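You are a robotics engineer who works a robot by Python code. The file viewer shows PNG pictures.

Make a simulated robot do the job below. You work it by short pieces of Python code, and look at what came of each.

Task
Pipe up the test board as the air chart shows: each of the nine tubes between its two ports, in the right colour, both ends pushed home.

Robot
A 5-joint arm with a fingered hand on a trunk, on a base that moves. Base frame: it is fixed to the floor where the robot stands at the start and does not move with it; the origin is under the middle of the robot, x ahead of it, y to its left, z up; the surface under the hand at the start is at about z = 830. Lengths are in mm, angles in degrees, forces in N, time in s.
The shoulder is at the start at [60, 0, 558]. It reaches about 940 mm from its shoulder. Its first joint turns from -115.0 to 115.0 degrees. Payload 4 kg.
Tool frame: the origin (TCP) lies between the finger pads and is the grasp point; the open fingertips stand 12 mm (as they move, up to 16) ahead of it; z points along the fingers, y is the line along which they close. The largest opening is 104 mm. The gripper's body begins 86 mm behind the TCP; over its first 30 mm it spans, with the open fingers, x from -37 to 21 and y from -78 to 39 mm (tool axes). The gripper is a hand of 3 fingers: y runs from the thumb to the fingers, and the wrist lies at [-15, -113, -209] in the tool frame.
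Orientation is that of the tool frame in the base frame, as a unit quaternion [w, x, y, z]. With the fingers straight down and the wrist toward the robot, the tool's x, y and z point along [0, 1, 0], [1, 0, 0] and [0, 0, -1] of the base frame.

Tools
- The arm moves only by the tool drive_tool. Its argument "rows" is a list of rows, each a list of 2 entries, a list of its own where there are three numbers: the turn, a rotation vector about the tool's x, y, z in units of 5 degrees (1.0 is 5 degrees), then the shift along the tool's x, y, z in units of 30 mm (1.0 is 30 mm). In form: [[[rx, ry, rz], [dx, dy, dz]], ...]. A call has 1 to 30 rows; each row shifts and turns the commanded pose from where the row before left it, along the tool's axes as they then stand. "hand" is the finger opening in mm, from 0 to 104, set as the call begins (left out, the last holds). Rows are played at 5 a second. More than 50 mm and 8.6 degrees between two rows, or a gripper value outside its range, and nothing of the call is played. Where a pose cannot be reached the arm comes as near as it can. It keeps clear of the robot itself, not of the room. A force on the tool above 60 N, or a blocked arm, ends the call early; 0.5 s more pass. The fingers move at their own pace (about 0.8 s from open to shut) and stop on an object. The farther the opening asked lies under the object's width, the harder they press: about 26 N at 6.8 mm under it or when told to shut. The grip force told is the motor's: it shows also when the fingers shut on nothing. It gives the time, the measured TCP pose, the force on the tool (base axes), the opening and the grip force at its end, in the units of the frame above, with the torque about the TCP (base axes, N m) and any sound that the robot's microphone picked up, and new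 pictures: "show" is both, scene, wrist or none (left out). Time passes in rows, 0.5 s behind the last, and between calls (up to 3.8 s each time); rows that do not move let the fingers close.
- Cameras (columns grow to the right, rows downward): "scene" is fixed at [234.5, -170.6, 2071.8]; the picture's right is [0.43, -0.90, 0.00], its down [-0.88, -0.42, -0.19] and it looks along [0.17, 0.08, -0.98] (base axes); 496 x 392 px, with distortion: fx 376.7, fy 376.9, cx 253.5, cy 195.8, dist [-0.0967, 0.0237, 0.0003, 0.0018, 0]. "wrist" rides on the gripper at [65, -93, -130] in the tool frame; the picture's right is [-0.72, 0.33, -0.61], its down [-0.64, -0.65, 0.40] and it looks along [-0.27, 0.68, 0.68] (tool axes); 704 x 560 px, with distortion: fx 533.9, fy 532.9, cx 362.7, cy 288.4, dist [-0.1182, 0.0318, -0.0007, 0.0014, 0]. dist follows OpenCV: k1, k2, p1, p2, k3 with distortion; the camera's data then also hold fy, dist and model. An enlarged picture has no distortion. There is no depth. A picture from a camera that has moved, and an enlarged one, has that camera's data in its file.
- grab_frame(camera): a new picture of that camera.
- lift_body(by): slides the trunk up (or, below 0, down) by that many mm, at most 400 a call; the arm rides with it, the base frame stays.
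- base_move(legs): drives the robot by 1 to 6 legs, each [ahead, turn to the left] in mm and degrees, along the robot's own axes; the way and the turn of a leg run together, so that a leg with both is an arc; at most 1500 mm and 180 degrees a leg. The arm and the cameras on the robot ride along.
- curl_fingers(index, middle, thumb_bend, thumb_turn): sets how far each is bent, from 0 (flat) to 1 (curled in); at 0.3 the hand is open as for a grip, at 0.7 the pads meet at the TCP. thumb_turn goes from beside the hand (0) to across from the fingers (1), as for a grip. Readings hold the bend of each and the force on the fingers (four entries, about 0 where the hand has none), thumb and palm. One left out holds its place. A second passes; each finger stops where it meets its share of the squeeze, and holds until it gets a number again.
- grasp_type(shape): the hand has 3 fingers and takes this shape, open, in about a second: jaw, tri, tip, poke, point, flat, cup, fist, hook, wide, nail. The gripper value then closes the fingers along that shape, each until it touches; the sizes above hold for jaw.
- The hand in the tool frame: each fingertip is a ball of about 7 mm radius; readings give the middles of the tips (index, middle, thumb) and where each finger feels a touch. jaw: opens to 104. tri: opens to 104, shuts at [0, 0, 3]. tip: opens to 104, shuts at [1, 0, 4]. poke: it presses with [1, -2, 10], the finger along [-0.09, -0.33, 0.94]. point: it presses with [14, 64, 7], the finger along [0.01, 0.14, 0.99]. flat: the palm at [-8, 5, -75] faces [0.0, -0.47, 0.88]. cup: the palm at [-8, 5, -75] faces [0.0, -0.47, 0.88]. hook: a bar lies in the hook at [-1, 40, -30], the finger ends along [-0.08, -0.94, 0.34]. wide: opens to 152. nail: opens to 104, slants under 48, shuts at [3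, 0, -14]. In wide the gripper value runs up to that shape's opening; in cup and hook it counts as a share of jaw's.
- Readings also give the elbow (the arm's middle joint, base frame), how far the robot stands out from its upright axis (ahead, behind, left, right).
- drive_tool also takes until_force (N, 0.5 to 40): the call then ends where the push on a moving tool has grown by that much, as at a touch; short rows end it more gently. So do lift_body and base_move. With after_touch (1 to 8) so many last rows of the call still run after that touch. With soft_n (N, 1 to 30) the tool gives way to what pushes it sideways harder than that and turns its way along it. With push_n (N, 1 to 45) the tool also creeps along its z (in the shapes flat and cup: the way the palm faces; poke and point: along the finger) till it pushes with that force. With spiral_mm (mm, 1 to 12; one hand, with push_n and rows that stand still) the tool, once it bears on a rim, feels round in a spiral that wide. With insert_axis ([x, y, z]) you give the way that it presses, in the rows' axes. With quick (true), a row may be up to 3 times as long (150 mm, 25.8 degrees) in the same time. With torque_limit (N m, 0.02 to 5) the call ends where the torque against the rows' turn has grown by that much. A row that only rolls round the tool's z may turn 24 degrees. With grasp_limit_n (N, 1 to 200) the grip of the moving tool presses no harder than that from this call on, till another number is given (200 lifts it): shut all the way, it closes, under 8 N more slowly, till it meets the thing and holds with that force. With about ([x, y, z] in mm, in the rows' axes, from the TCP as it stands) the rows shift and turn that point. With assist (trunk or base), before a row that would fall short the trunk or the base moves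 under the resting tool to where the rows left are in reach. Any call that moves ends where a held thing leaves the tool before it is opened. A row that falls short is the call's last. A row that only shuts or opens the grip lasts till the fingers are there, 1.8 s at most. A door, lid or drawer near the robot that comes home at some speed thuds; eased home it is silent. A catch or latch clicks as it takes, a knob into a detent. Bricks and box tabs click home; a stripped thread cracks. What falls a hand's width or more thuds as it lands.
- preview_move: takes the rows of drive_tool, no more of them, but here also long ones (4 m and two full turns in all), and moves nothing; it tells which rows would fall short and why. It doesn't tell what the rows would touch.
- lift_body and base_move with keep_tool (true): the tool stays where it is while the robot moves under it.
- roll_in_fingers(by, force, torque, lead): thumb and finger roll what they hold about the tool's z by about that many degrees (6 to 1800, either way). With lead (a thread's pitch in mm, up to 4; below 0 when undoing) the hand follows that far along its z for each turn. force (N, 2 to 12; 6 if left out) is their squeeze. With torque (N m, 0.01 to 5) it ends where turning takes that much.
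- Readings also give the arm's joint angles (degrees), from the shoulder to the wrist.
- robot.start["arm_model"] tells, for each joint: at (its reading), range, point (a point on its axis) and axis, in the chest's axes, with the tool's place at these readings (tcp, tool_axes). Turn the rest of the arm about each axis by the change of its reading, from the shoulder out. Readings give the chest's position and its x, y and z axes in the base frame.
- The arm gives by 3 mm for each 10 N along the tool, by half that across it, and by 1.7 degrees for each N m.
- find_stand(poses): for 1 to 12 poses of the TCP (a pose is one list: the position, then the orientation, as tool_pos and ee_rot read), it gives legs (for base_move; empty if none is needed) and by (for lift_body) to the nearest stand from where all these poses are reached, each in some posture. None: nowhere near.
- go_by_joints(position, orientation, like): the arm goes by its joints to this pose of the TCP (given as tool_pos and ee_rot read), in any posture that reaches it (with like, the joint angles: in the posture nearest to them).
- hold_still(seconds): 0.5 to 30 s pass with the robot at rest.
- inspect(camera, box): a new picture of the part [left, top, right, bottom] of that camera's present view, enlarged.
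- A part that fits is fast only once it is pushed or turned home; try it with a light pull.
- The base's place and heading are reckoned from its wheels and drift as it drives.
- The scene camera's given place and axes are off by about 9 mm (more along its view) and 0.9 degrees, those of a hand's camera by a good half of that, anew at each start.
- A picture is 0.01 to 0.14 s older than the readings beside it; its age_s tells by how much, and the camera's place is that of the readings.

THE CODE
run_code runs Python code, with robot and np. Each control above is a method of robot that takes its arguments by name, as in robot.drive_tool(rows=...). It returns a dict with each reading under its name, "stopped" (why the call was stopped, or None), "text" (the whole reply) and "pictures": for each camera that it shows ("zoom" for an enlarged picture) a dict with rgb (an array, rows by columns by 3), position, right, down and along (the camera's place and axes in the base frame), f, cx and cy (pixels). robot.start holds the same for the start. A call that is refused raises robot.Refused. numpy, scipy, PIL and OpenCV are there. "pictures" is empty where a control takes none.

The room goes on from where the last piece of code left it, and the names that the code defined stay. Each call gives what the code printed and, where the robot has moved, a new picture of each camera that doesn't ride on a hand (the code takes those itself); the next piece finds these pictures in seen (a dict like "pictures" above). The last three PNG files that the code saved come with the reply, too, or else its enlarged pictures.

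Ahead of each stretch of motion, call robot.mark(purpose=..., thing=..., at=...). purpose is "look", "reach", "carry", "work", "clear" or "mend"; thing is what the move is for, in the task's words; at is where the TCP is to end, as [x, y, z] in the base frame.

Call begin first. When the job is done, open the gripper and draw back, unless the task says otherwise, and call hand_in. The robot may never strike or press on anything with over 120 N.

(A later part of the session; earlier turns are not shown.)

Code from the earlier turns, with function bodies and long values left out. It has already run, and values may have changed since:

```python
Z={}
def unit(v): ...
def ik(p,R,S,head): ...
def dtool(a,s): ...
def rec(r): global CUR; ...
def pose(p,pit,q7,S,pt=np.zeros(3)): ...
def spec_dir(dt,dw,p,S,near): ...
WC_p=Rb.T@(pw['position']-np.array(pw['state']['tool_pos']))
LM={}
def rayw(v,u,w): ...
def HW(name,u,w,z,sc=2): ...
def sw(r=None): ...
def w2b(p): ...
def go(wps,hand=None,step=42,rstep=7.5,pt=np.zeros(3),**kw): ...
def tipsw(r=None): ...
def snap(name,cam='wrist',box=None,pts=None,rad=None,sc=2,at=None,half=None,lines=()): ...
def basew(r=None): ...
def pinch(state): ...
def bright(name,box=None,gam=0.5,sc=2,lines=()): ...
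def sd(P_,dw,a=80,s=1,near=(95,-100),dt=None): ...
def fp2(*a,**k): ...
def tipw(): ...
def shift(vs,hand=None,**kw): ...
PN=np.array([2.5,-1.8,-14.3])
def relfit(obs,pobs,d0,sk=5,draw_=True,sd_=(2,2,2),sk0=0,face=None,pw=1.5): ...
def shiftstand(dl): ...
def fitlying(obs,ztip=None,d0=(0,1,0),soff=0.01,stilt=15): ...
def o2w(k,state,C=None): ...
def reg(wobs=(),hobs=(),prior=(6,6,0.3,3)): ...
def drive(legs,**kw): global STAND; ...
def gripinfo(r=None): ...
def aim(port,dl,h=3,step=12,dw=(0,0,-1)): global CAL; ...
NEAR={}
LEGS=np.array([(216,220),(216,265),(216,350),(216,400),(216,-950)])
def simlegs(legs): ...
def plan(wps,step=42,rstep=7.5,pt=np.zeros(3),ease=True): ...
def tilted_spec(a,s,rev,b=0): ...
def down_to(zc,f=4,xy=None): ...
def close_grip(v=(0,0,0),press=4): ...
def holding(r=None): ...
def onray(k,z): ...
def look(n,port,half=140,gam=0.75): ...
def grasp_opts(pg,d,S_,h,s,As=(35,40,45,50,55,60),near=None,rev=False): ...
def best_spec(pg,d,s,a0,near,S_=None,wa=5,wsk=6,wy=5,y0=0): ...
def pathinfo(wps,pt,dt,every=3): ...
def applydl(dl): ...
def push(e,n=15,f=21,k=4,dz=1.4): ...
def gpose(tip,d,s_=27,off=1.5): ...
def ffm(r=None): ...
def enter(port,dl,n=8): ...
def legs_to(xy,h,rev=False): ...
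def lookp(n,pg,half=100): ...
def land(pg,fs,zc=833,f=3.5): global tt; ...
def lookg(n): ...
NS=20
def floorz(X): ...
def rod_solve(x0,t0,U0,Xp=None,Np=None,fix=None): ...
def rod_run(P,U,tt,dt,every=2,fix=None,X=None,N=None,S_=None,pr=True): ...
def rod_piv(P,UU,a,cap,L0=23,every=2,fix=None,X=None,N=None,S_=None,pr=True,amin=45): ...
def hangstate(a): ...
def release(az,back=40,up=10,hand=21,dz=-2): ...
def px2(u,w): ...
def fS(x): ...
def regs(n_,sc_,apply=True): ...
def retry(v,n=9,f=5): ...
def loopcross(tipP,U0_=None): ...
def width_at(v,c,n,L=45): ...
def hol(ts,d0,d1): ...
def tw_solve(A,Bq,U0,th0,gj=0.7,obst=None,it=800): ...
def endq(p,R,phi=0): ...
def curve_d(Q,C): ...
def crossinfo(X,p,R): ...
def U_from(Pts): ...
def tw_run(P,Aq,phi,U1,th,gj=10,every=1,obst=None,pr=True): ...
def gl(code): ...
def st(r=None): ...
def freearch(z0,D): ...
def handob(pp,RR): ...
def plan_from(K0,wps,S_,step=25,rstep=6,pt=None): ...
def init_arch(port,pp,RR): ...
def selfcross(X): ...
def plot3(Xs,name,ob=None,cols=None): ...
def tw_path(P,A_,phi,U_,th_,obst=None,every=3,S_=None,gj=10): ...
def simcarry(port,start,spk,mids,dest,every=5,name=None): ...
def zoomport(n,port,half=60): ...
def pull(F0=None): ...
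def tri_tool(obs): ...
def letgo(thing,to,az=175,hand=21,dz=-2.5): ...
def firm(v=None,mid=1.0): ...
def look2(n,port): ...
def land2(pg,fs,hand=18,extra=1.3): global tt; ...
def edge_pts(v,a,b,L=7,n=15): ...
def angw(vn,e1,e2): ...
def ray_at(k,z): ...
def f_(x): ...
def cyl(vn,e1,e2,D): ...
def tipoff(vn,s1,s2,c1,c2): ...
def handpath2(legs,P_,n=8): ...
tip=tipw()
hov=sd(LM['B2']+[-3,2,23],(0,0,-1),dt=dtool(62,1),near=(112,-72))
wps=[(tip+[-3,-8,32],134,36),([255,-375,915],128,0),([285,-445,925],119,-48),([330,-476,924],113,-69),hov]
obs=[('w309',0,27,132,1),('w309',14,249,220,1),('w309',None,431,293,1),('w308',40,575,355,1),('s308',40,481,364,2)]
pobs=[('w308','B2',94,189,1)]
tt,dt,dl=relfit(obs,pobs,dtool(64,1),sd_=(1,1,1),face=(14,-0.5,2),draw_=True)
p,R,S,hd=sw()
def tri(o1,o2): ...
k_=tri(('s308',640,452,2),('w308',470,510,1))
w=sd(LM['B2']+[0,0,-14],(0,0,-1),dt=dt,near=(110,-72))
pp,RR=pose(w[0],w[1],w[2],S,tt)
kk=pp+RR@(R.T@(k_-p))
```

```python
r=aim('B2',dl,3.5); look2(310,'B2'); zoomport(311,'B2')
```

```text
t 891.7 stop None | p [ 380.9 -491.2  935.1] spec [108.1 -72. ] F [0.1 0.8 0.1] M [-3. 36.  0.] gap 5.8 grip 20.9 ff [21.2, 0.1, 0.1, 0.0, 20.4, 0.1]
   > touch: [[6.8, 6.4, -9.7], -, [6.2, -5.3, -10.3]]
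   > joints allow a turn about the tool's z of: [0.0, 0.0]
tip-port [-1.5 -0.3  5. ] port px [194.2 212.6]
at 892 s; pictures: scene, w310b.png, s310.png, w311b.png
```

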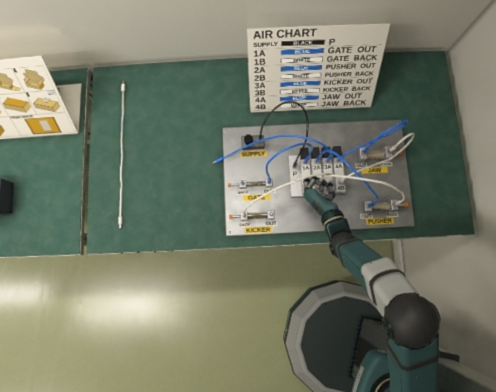

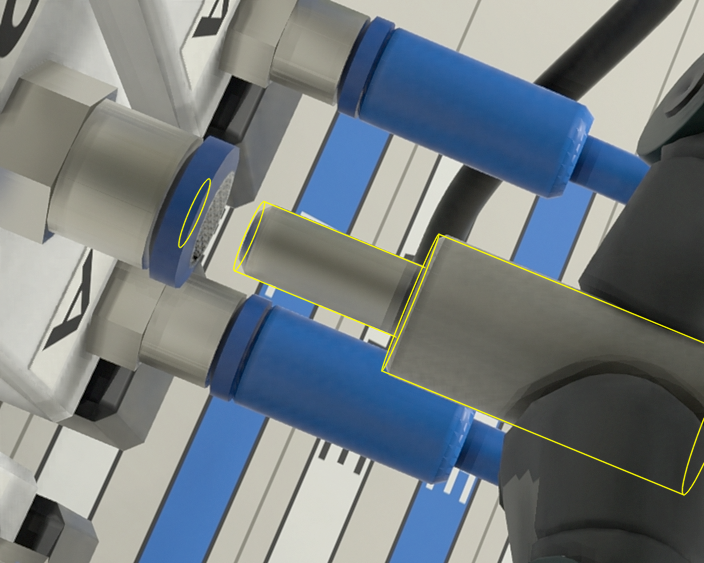

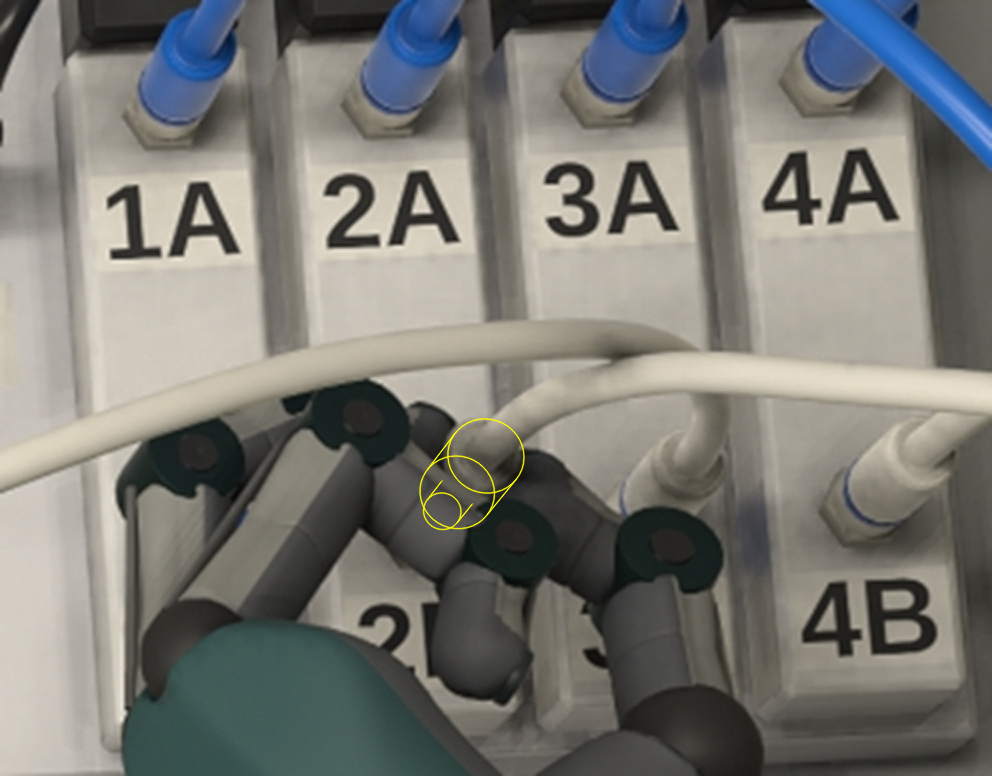

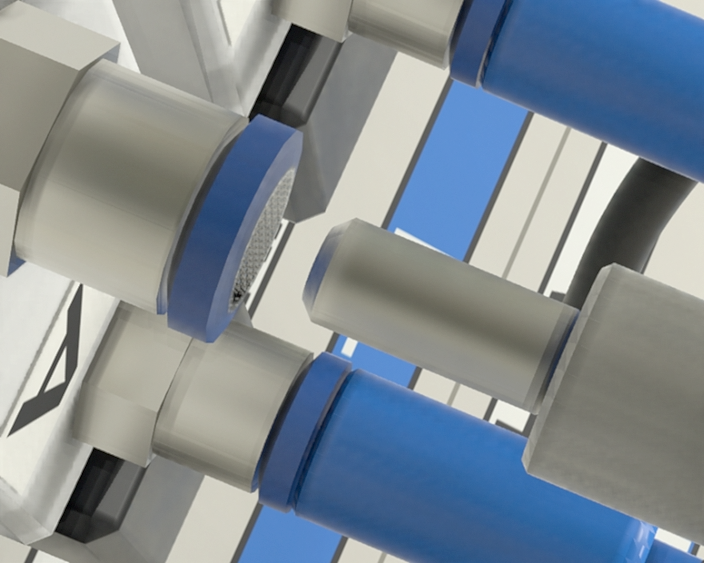

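```python
e=tipoff('w311',((455,258),(560,300)),((420,366),(520,407)),((262,116),(296,129)),((172,328),(203,340)))
obs=[('w311',0,322,265,1),('w311',14,560,362,1),('w310',None,520,345,1),('s310',40,484,456,2)]
pobs=[('w311','B2',254,236,1)]
tt_,dt_,dl=relfit(obs,pobs,dt,sd_=(1.5,1.5,1.5),face=(14,-1,2),draw_=False)
```

```text
stem-collar [-2.3 -0.4 15. ] depth -2.3 lateral(left) -0.0 (np.int64(13), np.int64(15)) (np.int64(15), np.int64(15))
fit cost 1.2 tip-port [-1.4 -0.3  4.2] sd [1.2 0.2 0.2] d [  -0.   -0. -100.] tilt 0.3 hand shift [-1.3 -0.3 -0.9] scale 0.994
  in tool: tip [33.4 -1.5  1.9] a 64.9 skew -3.0 pinch from tip 29.5 axis-pinch [ 0.3 -0.5 -0.6] face -2.0
at 892 s; pictures: none, as the robot has not moved
```

```python
tt,dt=tt_,dt_; dl=dl+np.array([-0.45,0,0])
r=enter('B2',dl,n=9); zoomport(312,'B2')
```

```text
[ 1.8  0.3 -4.2]
t 894.2 stop stopped in row 10: the force on the tool changed by as much as was asked; the commanded pose now lies on the row's line, as far along as the tool got | p [ 380.3 -492.2  924.7] spec [108.2 -72.1] F [-0.3 -1.   0.9] M [ 26. -14.   0.] gap 5.8 grip 20.9 ff [21.1, 0.0, 0.1, 0.0, 20.7, 0.0]
   > touch: [[5.0, 6.2, -9.4], -, [6.0, -5.3, -10.9]]
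   > joints allow a turn about the tool's z of: [0.0, 0.0]
   > stopped in row 10: the force on the tool changed by as much as was asked; the commanded pose now lies on the row's line, as far along as the tool got
894.2 gap 5.8 grip 20.9 ff 21.1 20.7 balls 19.4 touch-centre [1.8 0.6 4.2]
tip [-0.8 -1.1 -5.3] pinch [ 0.4 -1.  25.1]
at 894 s; pictures: scene, w312b.png
```

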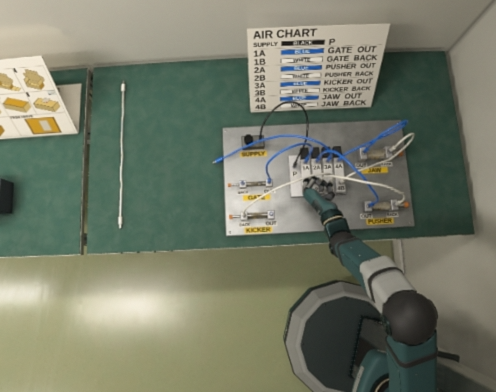

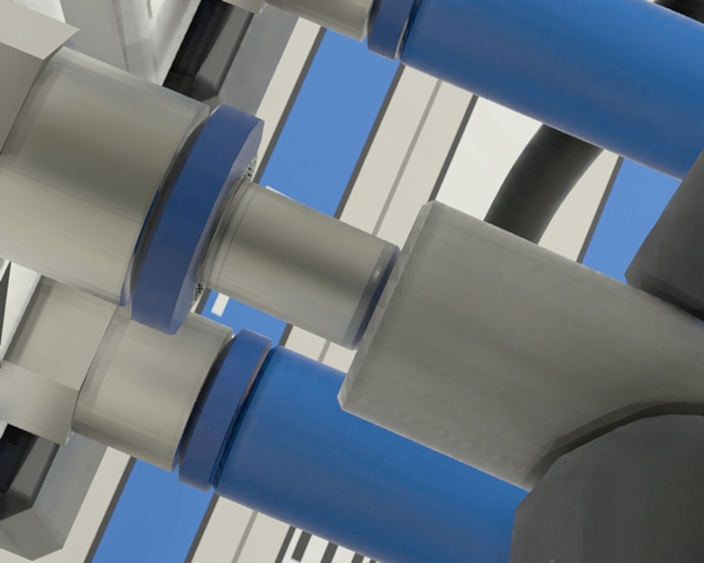

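```python
r=push([-0.2,0.2],n=13); print(tipw()-LM['B2']); zoomport(313,'B2')
```

```text
t 897.0 stop None | p [ 380.2 -490.3  912.2] spec [107.9 -72. ] F [-1.7 -2.6 11.2] M [  9. 143.  60.] gap 5.8 grip 22.3 ff [21.1, 0.1, 0.1, 0.0, 24.2, 0.0]
   > touch: [[2.9, 6.1, -11.2], -, [4.0, -5.3, -11.0]]
   > joints allow a turn about the tool's z of: [0.0, 0.0]
   > heard: snap
897.0 gap 5.8 grip 22.3 ff 21.1 24.2 balls 21.5 touch-centre [0.  0.5 3.8]
[ -0.6   1.  -17.9]
at 897 s; pictures: scene, w313b.png
```

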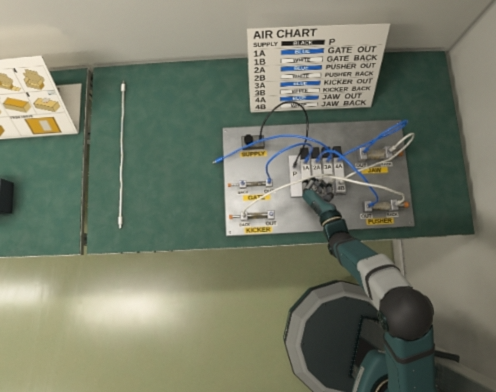

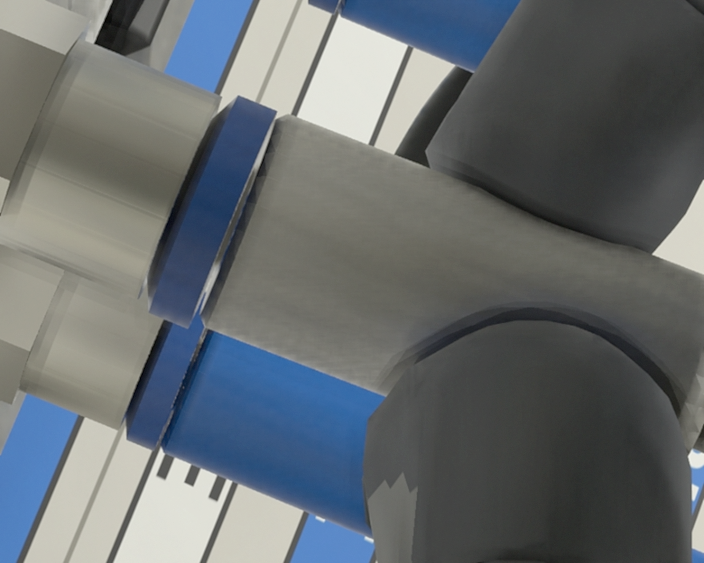

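```python
r=push([-0.6,-1.0],n=3,f=12,k=2,dz=1.4); zoomport(314,'B2')
r=pull(F0=CUR['wrist_force'][2]-3); gripinfo(); zoomport(315,'B2')
```

```text
t 897.9 stop None | p [ 380.9 -489.7  910.7] spec [107.7 -71.8] F [-0.7 -0.1 18.6] M [122. 161.  10.] gap 5.8 grip 24.7 ff [23.8, 0.0, 0.1, 0.0, 24.9, 0.0]
   > touch: [[2.8, 5.9, -9.8], -, [2.2, -4.6, -10.4]]
   > joints allow a turn about the tool's z of: [0.0, 0.0]
897.9 gap 5.8 grip 24.7 ff 23.8 24.9 balls 20.2 touch-centre [0.2 0.5 5. ]
t 899.0 stop None | p [ 381.1 -491.8  911.9] spec [108.2 -72.2] F [-0.3  2.9 -4. ] M [ -7. -76. -20.] gap 5.7 grip 22.0 ff [22.8, 0.1, 0.0, 0.1, 21.2, 0.0]
   > mean force: [-0.97, 2.42, -3.12]
   > touch: [[5.8, 6.0, -9.9], -, [2.7, -5.6, -11.9]]
   > joints allow a turn about the tool's z of: [0.0, 0.0]
899.0 gap 5.7 grip 22.0 ff 22.8 21.2 balls 20.5 touch-centre [0.8 0.7 3.7]
at 899 s; pictures: scene, w314b.png, w315b.png
```

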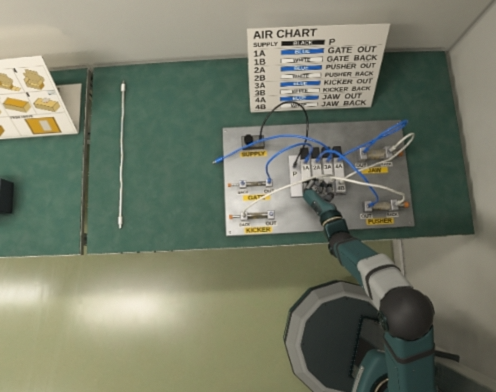

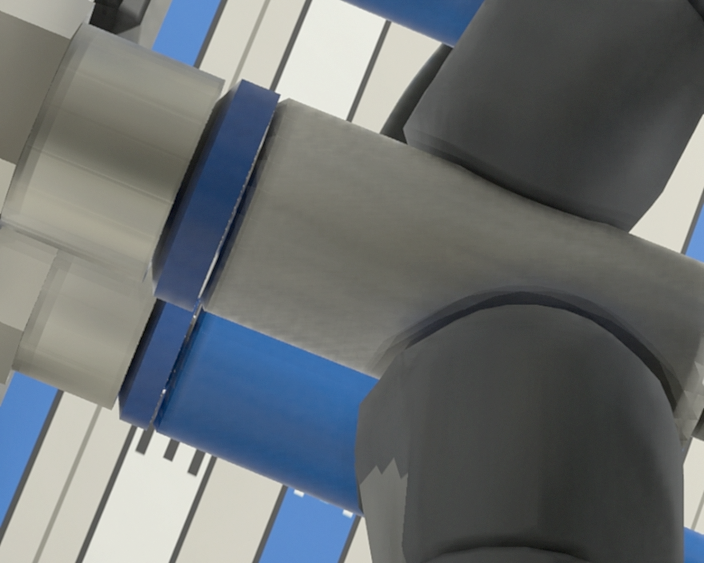

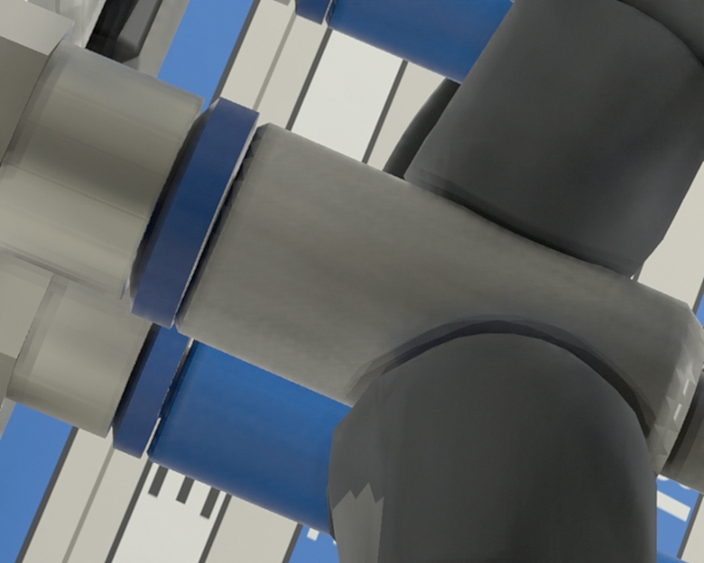

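```python
to=np.array([222,-455,985.]); p,R,S,hd=sw(); tt=PN.copy(); hb=-unit(np.r_[R[:2,2],0]); z_=np.array([0,0,-1.5])
robot.mark(purpose='clear',thing='white tube 2B - PUSHER BACK',at=w2b(to))
r=shift([z_*0.7,z_,z_+hb*1,z_+hb*8+[0,0,2],z_+hb*18+[-4,0,6],z_+hb*26+[-24,0,14]],hand=18)
r=go([([275,-464,950],128,-80),(to,175,-95)],pt=PN)
L=legs_to([-116,450],37); print(L,simlegs(L)); print(np.round(handpath2(L,sw()[0]+sw()[1]@PN,5)).tolist())
snap('s316','scene',at=[370,-520,950],half=85)
```

```text
t 900.8 stop None | p [ 335.3 -481.6  926.5] spec [108.1 -72. ] F [0.8 0.2 0.1] M [-27.  -8. -10.] gap 17.7 grip 0.1 ff [0.0, 0.0, 0.0, 0.0, 0.0, 0.1]
   > joints allow a turn about the tool's z of: [0.0, 0.0]
t 903.4 stop None | p [ 226.7 -461.1  971.7] spec [175.  -95.9] F [-0.4  0.1 -0.5] M [-13.  18.   0.] gap 17.7 grip 0.1 ff [0.1, 0.0, 0.0, 0.0, 0.1, 0.1]
   > joints allow a turn about the tool's z of: [20.0, 0.0]
[[598.5, 35.8], [598.5, -72.2]] (array([-115.5,  449.8]), np.float64(36.9), array([-67.6, 485.8]), ('edge gap', 113, 'leg/wall gap', 39))
[[220.0, -347.0, 984.0], [212.0, -237.0, 984.0], [195.0, -129.0, 984.0], [170.0, -22.0, 984.0], [136.0, 82.0, 984.0], [94.0, 184.0, 984.0], [45.0, 282.0, 984.0], [-12.0, 376.0, 984.0], [38.0, 400.0, 984.0], [92.0, 417.0, 984.0], [147.0, 425.0, 984.0], [203.0, 424.0, 984.0], [258.0, 415.0, 984.0], [311.0, 396.0, 984.0], [360.0, 370.0, 984.0], [405.0, 337.0, 984.0]]
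at 903 s; pictures: scene, s316.png
```

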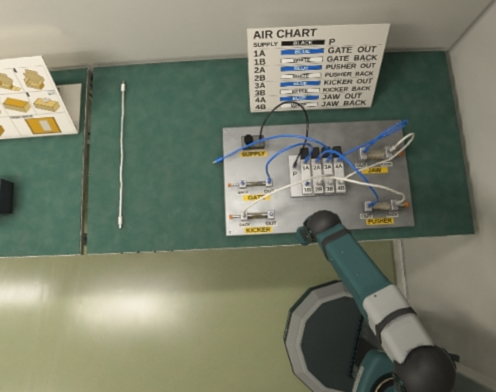

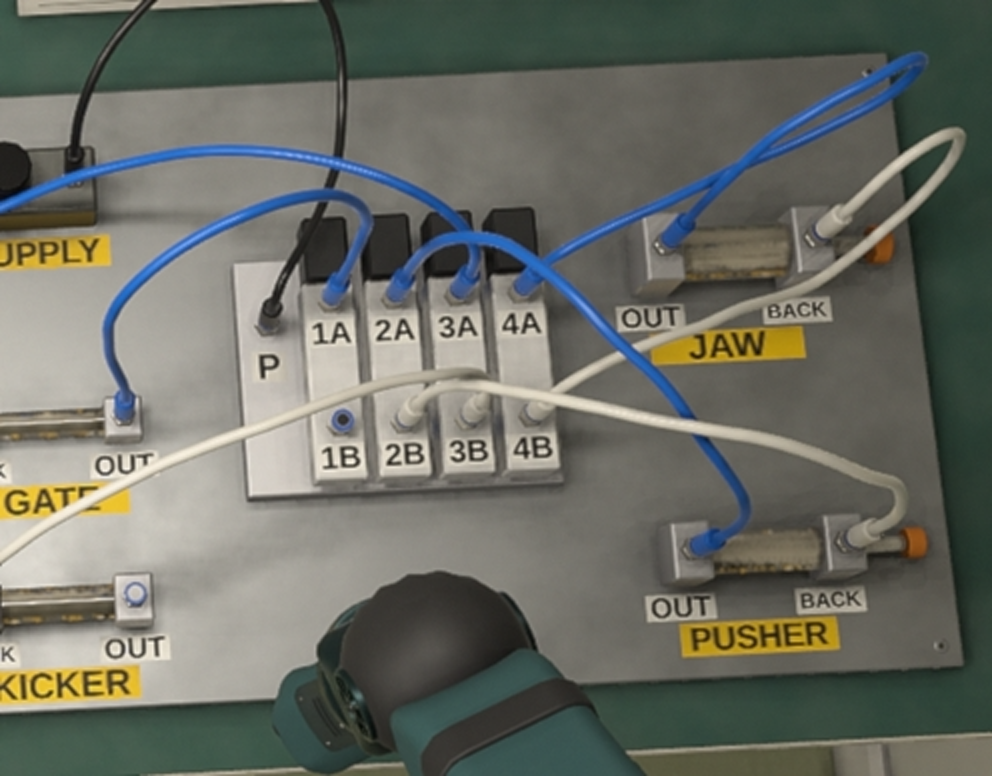

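```python
robot.mark(purpose='reach',thing='white tube for 1B - GATE BACK',at=w2b(np.array([292,170,840.])))
r=drive(L)
pts=np.array([NEAR['w1'][i] for i in (0,1)])
snap('s317','scene',at=[290,170,837],half=26,pts=pts,rad=3)
snap('w317',pts=pts,rad=3,sc=1)
```

```text
plan (array([-115.5,  449.8]), np.float64(36.9), array([-67.6, 485.8]), ('edge gap', 113, 'leg/wall gap', 39))
t 910.4 stop None | p [400.8 326.  973.7] spec [175.  -95.9] F [ 0.1 -0.  -0.2] M [-45.   2. -20.] gap 17.7 grip 0.1 ff [0.0, 0.0, 0.1, 0.0, 0.1, 0.0]
   > cut short: leg 2
(array([-120.8,  447.3]), np.float64(36.84187961828342))
at 910 s; pictures: scene, s317.png, w317.png
```

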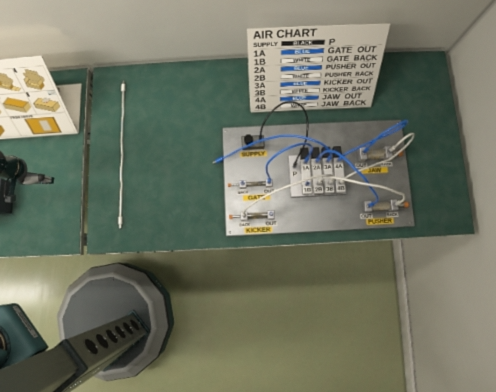

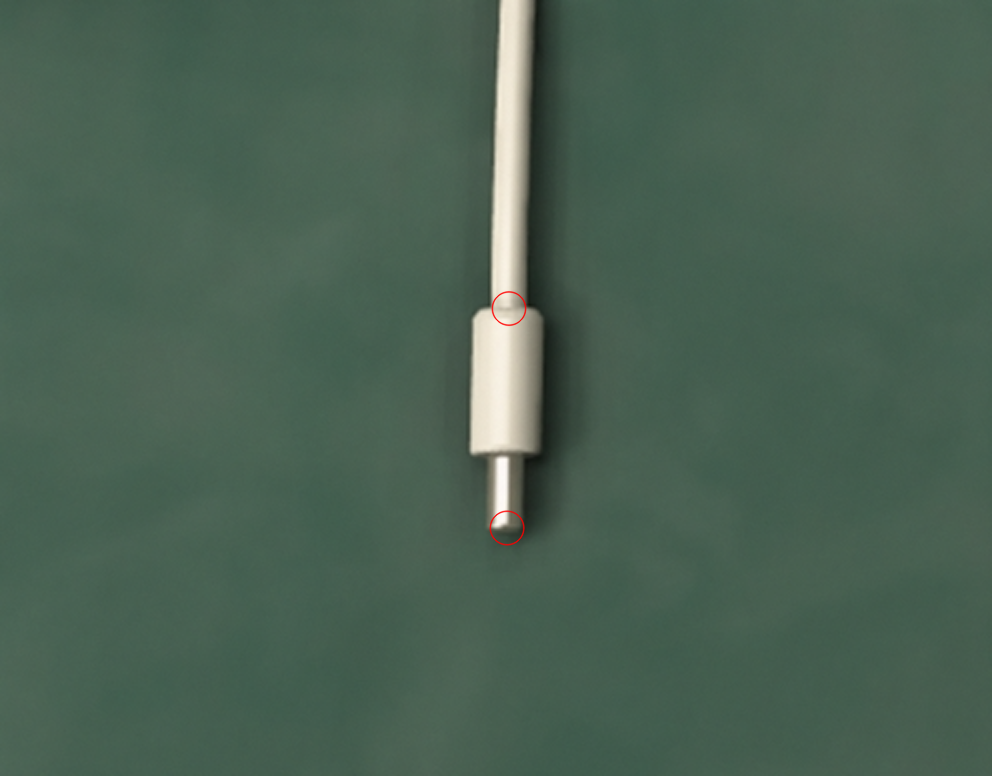

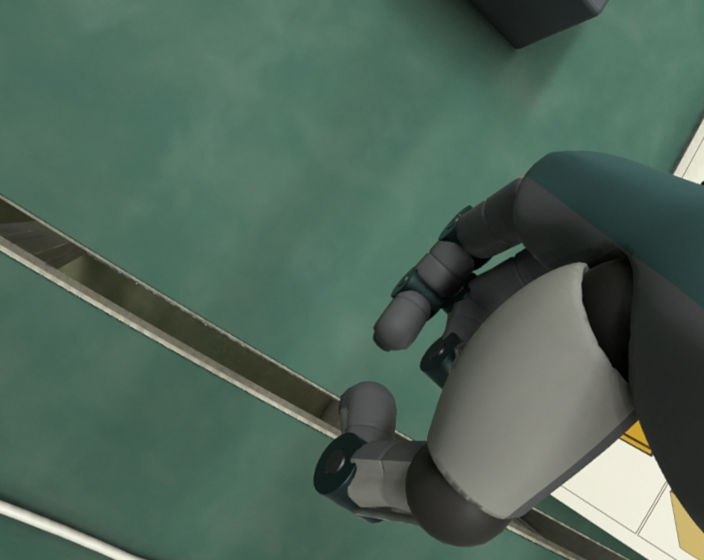

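```python
cb=HW('w283',1113,203,831,2); print(cb, 'tube seen at',HW('w317',70,533,834,1),'before',HW('w283',150,1078,834,2))
reg([('w317',cb,517,47,1)],prior=(30,30,0.01,0.3)); print('tube seen at',HW('w317',70,533,834,1))
tip,rear=NEAR['w1']; tip=tip+[-0.2,0.3,0]; d=unit(tip-rear); pg=gpose(tip,d,29); S=sw()[2]; print(S,np.linalg.norm((pg-S)[:2]))
fs=best_spec(pg,d,1,50,(233,-122),wy=1.5,y0=-0.5,wa=2)
g=sw()[0]+sw()[1]@PN
wps=[([ (g[0]+pg[0])/2-5,(g[1]+pg[1])/2-10,935],205,-110),(pg+[0,-3,28],*fs)]
r=go(wps,pt=PN,hand=17.5); lookp(318,pg); print(tipsw())
```

```text
[442.1 562.7 831. ] tube seen at [367.9 159.2 834. ] before [339.2 170.2 834. ]
reg: hand moved by [0.6 8.3 0. ] stand [-7.  13.1 -0.   0.1] res [ 0. -0.]
tube seen at [368.6 167.4 834. ]
[ -72.2  491.6 1131. ] 485.78041254362546
spec [ 232.2 -124. ] a, skew, y tilt [49.3 11.2 -0.9] q [  74.4   82.8   39.9  109.4 -124. ] cam [337.3  88.6 971.1] wrist [450.9  89.2 976.2]
t 913.3 stop None | p [284.7 168.5 853.7] spec [ 232.4 -123.9] F [ 0.5  0.9 -0.7] M [-14. -26. -20.] gap 17.6 grip 0.1 ff [0.0, 0.0, 0.0, 0.0, 0.1, 0.0]
   > joints allow a turn about the tool's z of: [0.0, 0.0]
[[287.7 185.6 865.6]
 [323.9 172.5 884.3]
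 [296.2 153.4 867.2]]
at 913 s; pictures: scene, w318b.png, s318.png
```

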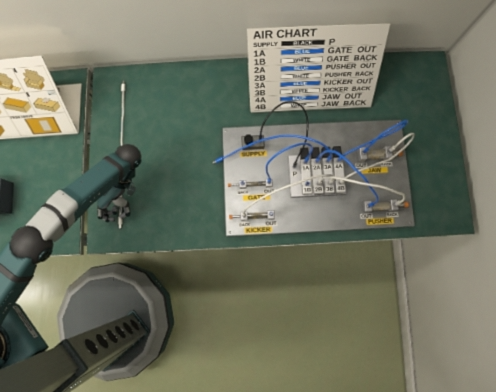

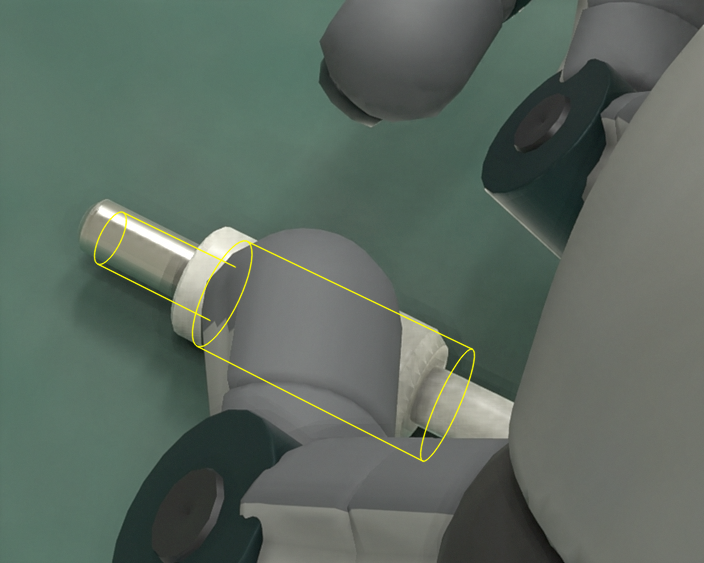

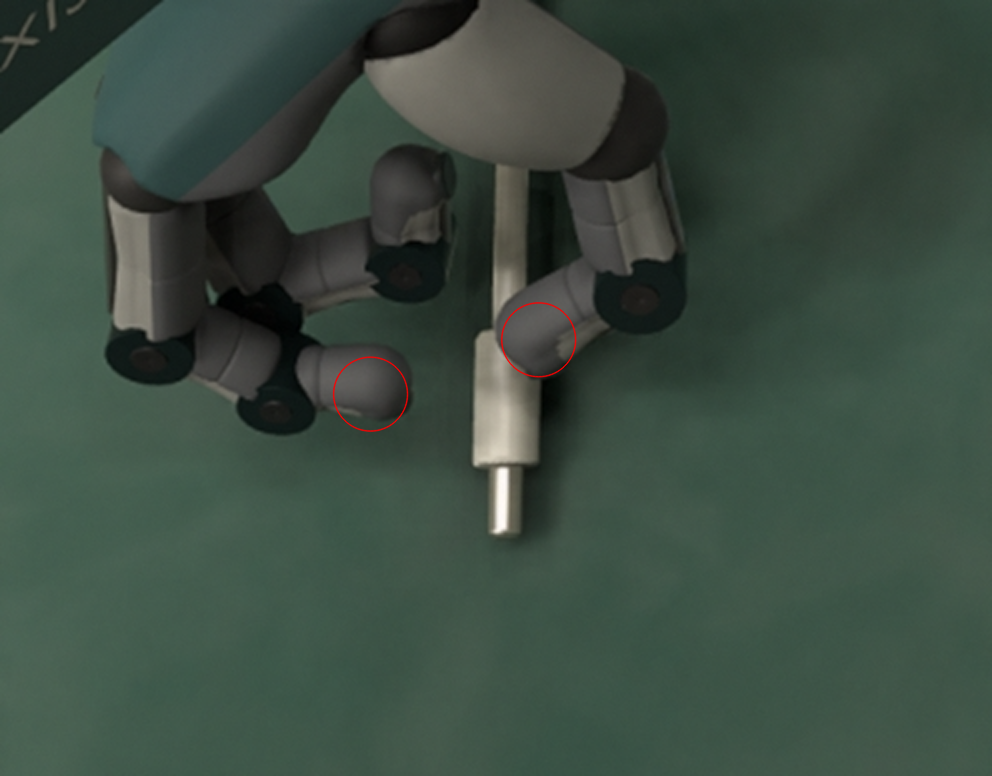

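```python
reg([('w318',tip,92,225,1),('w318',tip-14*d,200,281,1)],[('s318',0,374,383),('s318',2,533,335)])
pg=gpose(tip,d,29)+[0,-3,0]; print(pg,tipsw()[[0,2]])
r=land2(pg,fs,hand=None); lookp(319,pg,half=90)
```

```text
reg: hand moved by [ 1.8  0.9 -2. ] stand [-5.2 14.  -0.  -1.9] res [-0.2  0.1  0.4  0.  -1.5  0.9  1.5 -1.1]
[291.8 166.8 838.5] [[289.5 186.5 863.6]
 [298.  154.2 865.2]]
t 914.2 stop None | p [284.  164.8 834.6] spec [ 232.1 -124.3] F [-0.8 -0.4 -0.1] M [ 18. -10.  10.] gap 17.6 grip 0.1 ff [0.0, 0.0, 0.1, 0.0, 0.0, 0.1]
   > joints allow a turn about the tool's z of: [0.0, 0.0]
t 915.9 stop stopped in row 6: the force on the tool changed by as much as was asked; the commanded pose now lies on the row's line, as far along as the tool got | p [284.7 168.3 824.6] spec [ 232.  -124.1] F [0.3 0.1 2.4] M [ 26. -14. -10.] gap 18.2 grip 0.0 ff [1.0, 0.0, 0.1, 0.0, 0.0, 0.1]
   > touch: [[-3.0, 19.1, -7.9], -, -]
   > joints allow a turn about the tool's z of: [0.0, 0.0]
   > stopped in row 6: the force on the tool changed by as much as was asked; the commanded pose now lies on the row's line, as far along as the tool got
[[288.1 185.5 836.9]
 [296.  153.1 838.2]] [292.2 168.1 837.2]
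at 916 s; pictures: scene, w319b.png, s319.png
```

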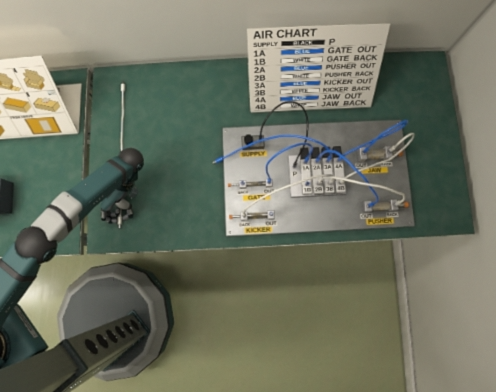

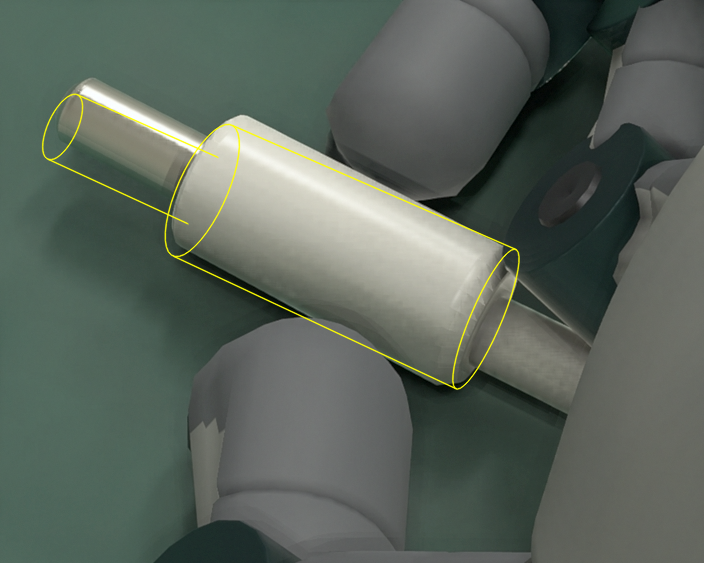

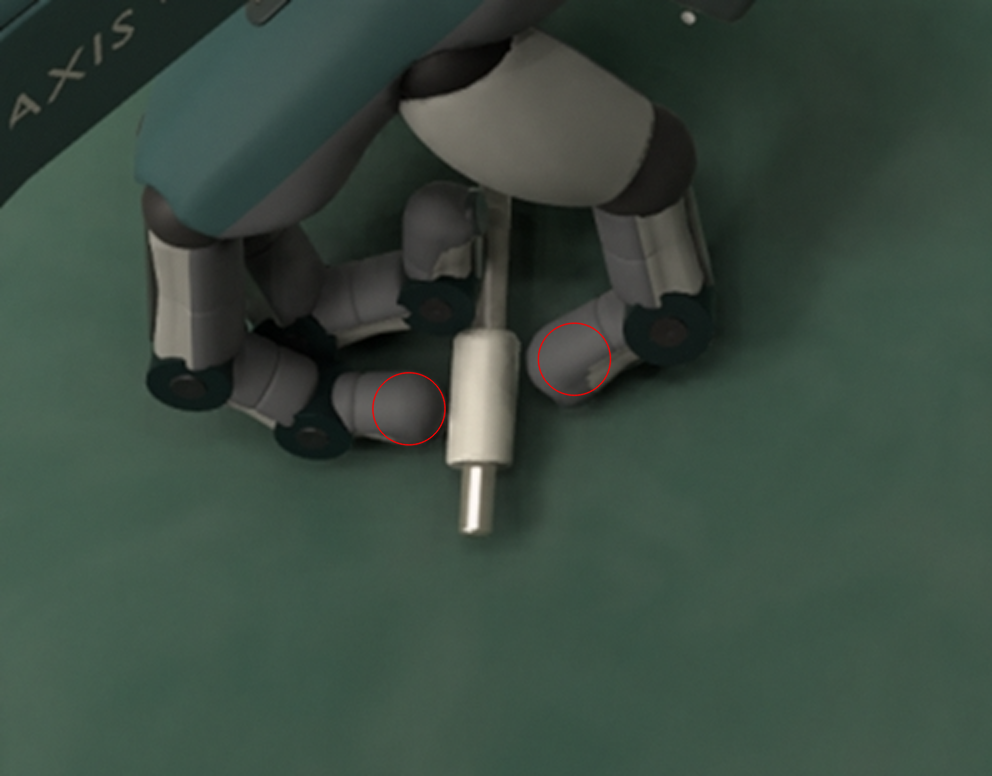

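```python
r=shift([[-0.3,0.1,-0.8],[-0.6,0.2,-1.5],[-0.6,0.2,-1.5]],hand=9); gripinfo()
r=firm(); lookg(320)
```

```text
t 917.4 stop None | p [285.4 167.6 824. ] spec [ 231.9 -123.9] F [ 1.3 -0.4  2.4] M [  8. -27.  10.] gap 10.0 grip 13.5 ff [10.8, 0.1, 0.1, 0.0, 13.1, 0.0]
   > touch: [[5.9, 6.1, -9.3], -, [2.2, -5.4, -12.9]]
   > joints allow a turn about the tool's z of: [0.0, 0.0]
917.4 gap 10.0 grip 13.5 ff 10.8 13.1 balls 21.6 touch-centre [0.9 0.  5.1]
918.1 gap 8.4 grip 26.0 ff 22.8 22.8 balls 21.3 touch-centre [1.1 0.4 4.4]
919.0 gap 5.9 grip 22.5 ff 22.5 22.9 balls 21.3 touch-centre [0.7 0.2 3.5]
at 919 s; pictures: scene, w320b.png, s320.png
```

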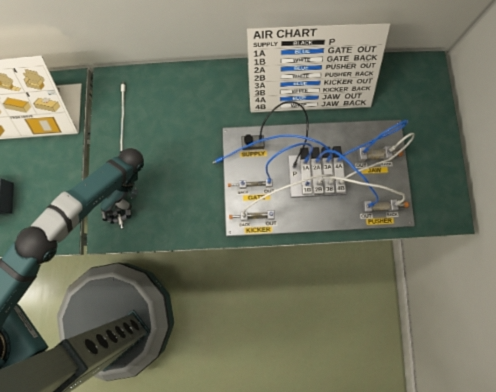

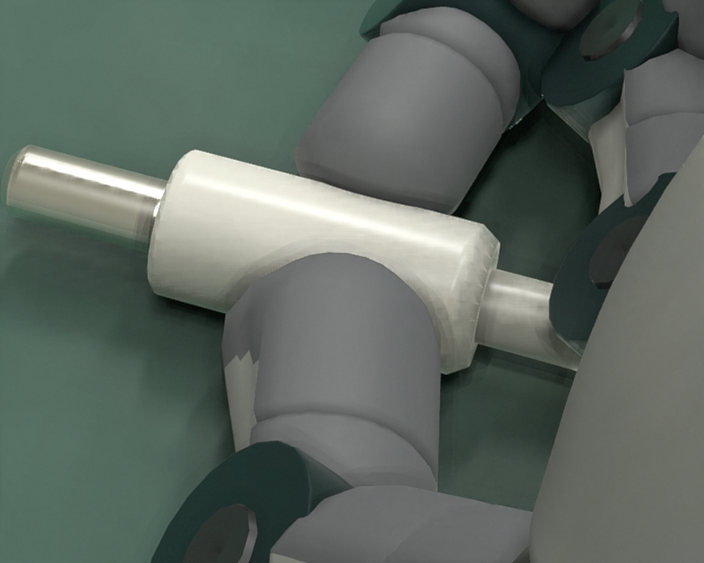

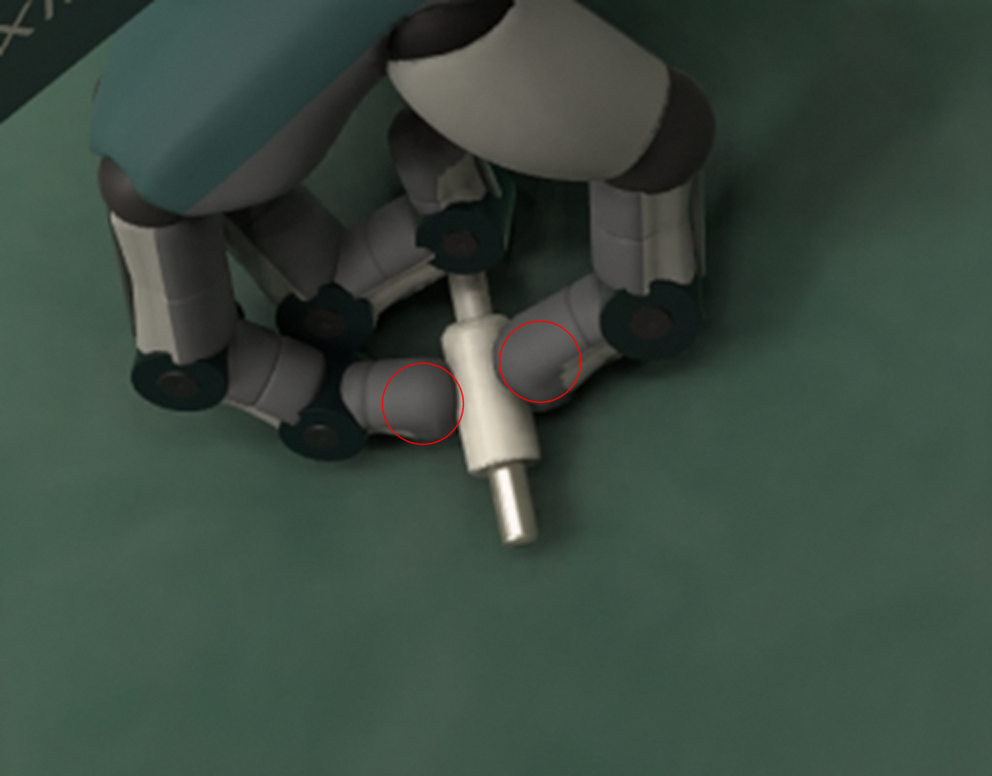

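```python
p,R,S,hd=sw(); dt=dtool(50,1); tt=pinch(CUR)+29*dt; tip=tipw(); Y=169.; print(tip,basew(),LEGS)
wps=[(tip+[0,0,40],226,-130),([277,Y-38,930],180,-150),([335,Y-80,1040],135,-167),([392,Y-115,1200],122,-169),([412,22,1330],122,-169),([414,12,1385],124,-169)]
pathinfo(wps,tt,dt,every=5)
L=legs_to([-266,-505],103,True); print(L,simlegs(L))
pp,RR=plan(wps,pt=tt)[-1]; g=pp+RR@PN; print('pinch path',np.round(handpath2(L,g,10)).tolist())
t0=-RR@dtool(76,1); X_=rod_solve(g+17*t0,t0,np.array([unit(t0*(1-f)+np.array([0,0,-1.])*f+1e-3) for f in np.clip(np.linspace(0.1,2.5,NS+1),0,1)]))[1]
print('hanging end',np.round(handpath2(L,X_[-1],5)).tolist())
KBt=np.array([[281,-242.5,z] for z in range(885,980,8)]+[[283,-248,990],[287,-260,1010],[295,-285,1030],[305,-320,1043]])
for SL,hL in [((-126,11),53),((-99,38),49),((-150,-10),56)]:
  SL=np.array([SL[0],SL[1],1129.])
  for a in (60,68):
    v=spec_dir(dtool(a,1),(0,0,-1),LM['GB']+[0,0,14],SL,(108,-75)); out=[]
    for h in (14,52,100):
        pp,RR=pose(LM['GB']+[0,0,h],v[0],v[1],SL,PN); H=handob(pp,RR); out.append(round((np.linalg.norm(H[:,None,:3]-KBt,axis=2)-H[:,3:]-6).min()))
    pp,RR=pose(LM['GB']+[0,0,14],v[0],v[1],SL,PN); print(SL,a,np.round(v[:2]),np.round(ik(pp,RR,SL,hL)[0]),'gap to KB tube',out,'cam',np.round(pp+RR@WC_p))
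```

```text
[259.7 165.7 833.7] (array([-118.5,  456.6]), np.float64(36.81428360854625)) [[ 216  220]
 [ 216  265]
 [ 216  350]
 [ 216  400]
 [ 216 -950]]
pt [265.5 152.1 906.7] spec [ 203. -142.] plug az -152 el -24 y az 110 el -18 cam [ 277.  110. 1074.] wr [ 370.  140. 1131.] J [75. 46. 85. 72.]
pt [286.7 121.2 950.6] spec [ 168. -155.] plug az -121 el -30 y az 110 el -48 cam [ 219.  136. 1109.] wr [ 268.  207. 1183.] J [ 77.  25. 113.  30.]
pt [ 340.3   85.7 1051.9] spec [ 133. -167.] plug az -98 el -11 y az 78 el -79 cam [ 213.  143. 1153.] wr [ 221.  249. 1196.] J [ 77.  15. 125.  -8.]
pt [ 401.6   42.1 1247.6] spec [ 122. -169.] plug az -95 el -4 y az 19 el -80 cam [ 261.  109. 1322.] wr [ 261.  219. 1350.] J [ 76.   9. 105.   8.]
pt [ 414.   12. 1385.] spec [ 124. -169.] plug az -97 el -5 y az 28 el -81 cam [ 277.   80. 1465.] wr [ 280.  190. 1495.] J [78. 12. 77. 35.]
24 rows
[[-517.7, 55.2], [-517.7, 11.0]] (array([-265.9, -505. ]), np.float64(103.0), array([-279.4, -446.5]), ('edge gap', 125, 'leg/wall gap', 52))
pinch path [[406.0, 93.0, 1390.0], [384.0, 140.0, 1390.0], [352.0, 179.0, 1390.0], [311.0, 210.0, 1390.0], [308.0, 112.0, 1390.0], [310.0, 13.0, 1390.0], [317.0, -85.0, 1390.0], [328.0, -183.0, 1390.0]]
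hanging end [[479.0, 206.0, 970.0], [456.0, 238.0, 970.0], [428.0, 267.0, 970.0], [398.0, 292.0, 970.0], [365.0, 313.0, 970.0], [329.0, 331.0, 970.0], [292.0, 343.0, 970.0], [253.0, 352.0, 970.0], [247.0, 301.0, 970.0], [243.0, 250.0, 970.0], [240.0, 199.0, 970.0], [239.0, 149.0, 970.0], [238.0, 98.0, 970.0], [239.0, 47.0, 970.0], [241.0, -4.0, 970.0], [244.0, -55.0, 970.0]]
[-126.   11. 1129.] 60 [114. -71.] [ 77.  45. 123. -54. -71.] gap to KB tube [31, 31, 34] cam [ 248. -159.  896.]
[-126.   11. 1129.] 68 [107. -76.] [ 77.  48. 124. -64. -76.] gap to KB tube [29, 29, 31] cam [ 245. -165.  878.]
[ -99.   38. 1129.] 60 [114. -71.] [ 77.  44. 125. -56. -71.] gap to KB tube [33, 33, 37] cam [ 254. -150.  896.]
[ -99.   38. 1129.] 68 [107. -76.] [ 77.  48. 126. -66. -76.] gap to KB tube [32, 32, 34] cam [ 251. -156.  878.]
[-150.  -10. 1129.] 60 [114. -71.] [ 77.  46. 120. -52. -71.] gap to KB tube [27, 27, 32] cam [ 244. -166.  896.]
[-150.  -10. 1129.] 68 [107. -76.] [ 77.  49. 121. -63. -76.] gap to KB tube [26, 26, 29] cam [ 242. -172.  878.]
at 919 s; pictures: none, as the robot has not moved
```

```python
robot.mark(purpose='carry',thing='white tube to valve port 1B',at=w2b(LM['B1']+[10,-5,40]))
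wps=[(tip+[0,0,40],226,-130),([277,Y-38,930],180,-150),([335,Y-80,1040],135,-167),([395,Y-118,1200],122,-169),([422,10,1330],122,-169),([426,-2,1385],124,-169)]
r=go(wps,pt=tt); gripinfo(); assert ffm()>17
L=legs_to([-272,-508],102,True); r=drive(L); gripinfo()
p,R,S,hd=sw(); print(S,p+R@PN)
snap('s321','scene',at=p,half=45,pts=tipsw()[[0,2]],rad=7); snap('w321',sc=1,pts=np.array([LM[k] for k in ['GB','GO','KB','KO','B1','B2','B3','knob','S','P']]),rad=5)
```

```text
t 924.3 stop None | p [ 441.9   20.8 1387.9] spec [ 123.7 -169. ] F [ 0.2 -0.5 -0.2] M [-23. -22. -20.] gap 4.9 grip 20.5 ff [22.3, 0.0, 0.0, 0.0, 20.3, 0.0]
   > touch: [[2.4, 6.3, -12.2], -, [3.2, -4.9, -12.2]]
   > joints allow a turn about the tool's z of: [0.0, 0.0]
924.3 gap 4.9 grip 20.5 ff 22.3 20.3 balls 20.4 touch-centre [0.6 0.4 2.8]
plan (array([-272.1, -508. ]), np.float64(102.0), array([-284.6, -449.3]), ('edge gap', 125, 'leg/wall gap', 52))
t 929.8 stop None | p [ 367.6 -167.2 1389.7] spec [ 124.  -169.3] F [-0.3  0.4 -0.4] M [-8. 27. 40.] gap 4.8 grip 21.1 ff [22.0, 0.1, 0.1, 0.1, 20.2, 0.0]
   > touch: [[2.3, 5.3, -11.8], -, [2.8, -4.9, -11.2]]
(array([-258.7, -499.8]), np.float64(102.82782047444404))
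929.8 gap 4.8 grip 21.1 ff 22.0 20.2 balls 20.4 touch-centre [ 0.4 -0.1  3.5]
[-272.  -441.3 1129.4] [ 354.9 -174.4 1390.5]
at 930 s; pictures: scene, s321.png, w321.png
```

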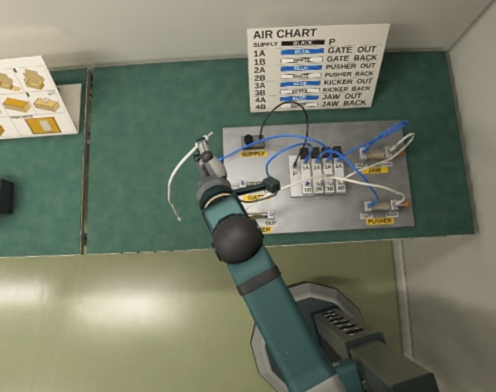

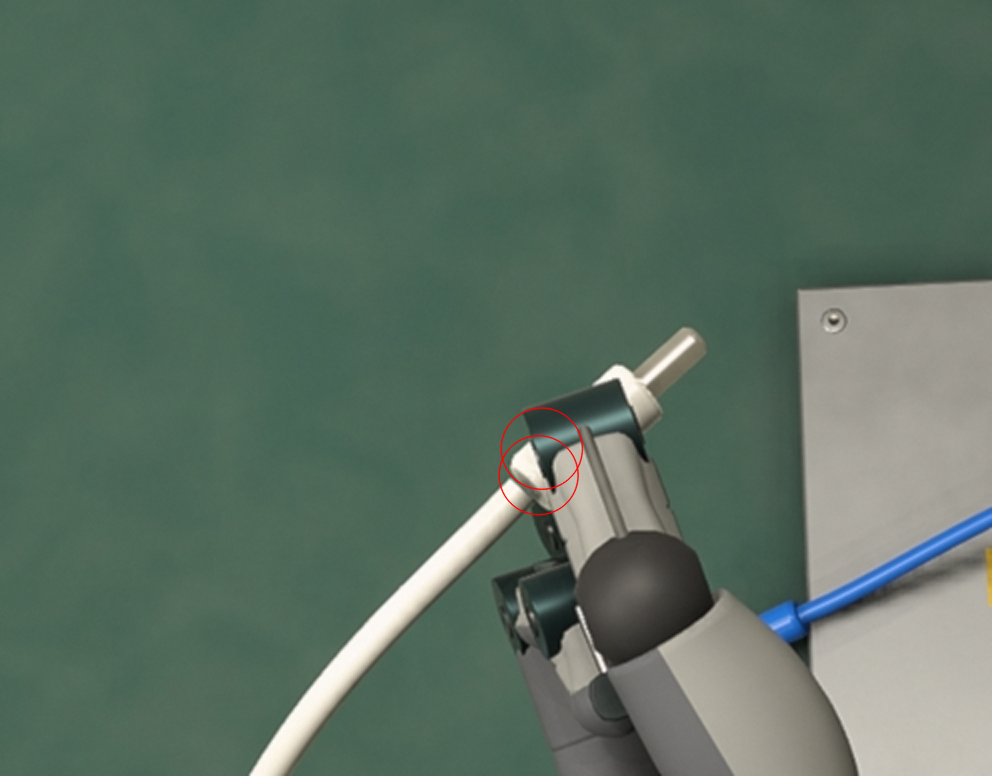

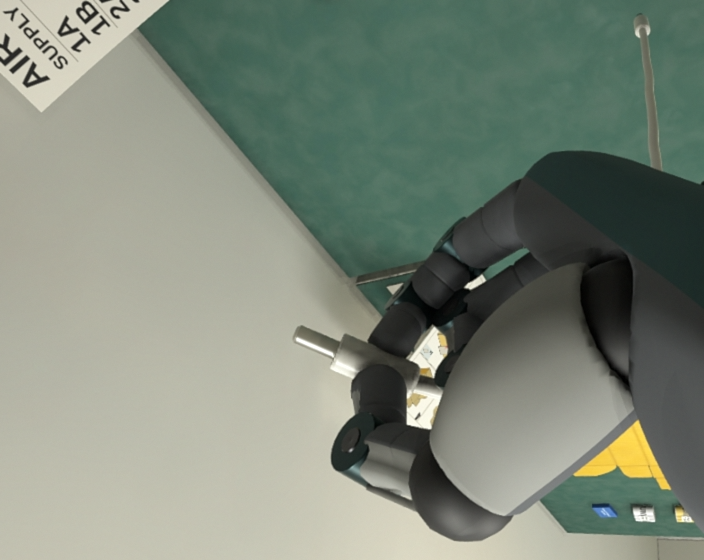

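```python
g=p+R@pinch(CUR)
a_=HW('s321',697,338,g[2]-3); b_=HW('s321',523,485,g[2]+1); dd=unit(a_-b_); q=R.T@dd; off=a_-29*dd-g; print(np.linalg.norm(a_-b_),'a',np.degrees(np.arctan2(q[0],q[2])),'off',off)
applydl([off[0],off[1],0]); p,R,S,hd=sw(); print(S,hd,p+R@PN)
snap('s322','scene',at=[270,-60,950],half=30); snap('w322',box=[590,0,704,90],sc=1)
```

```text
40.94825768529628 a 67.99224790543002 off [-0.1 -6.8 -0.2]
[-272.1 -448.2 1129.4] 102.82782047444404 [ 354.8 -181.2 1390.5]
at 933 s; pictures: s322.png, w322.png
```

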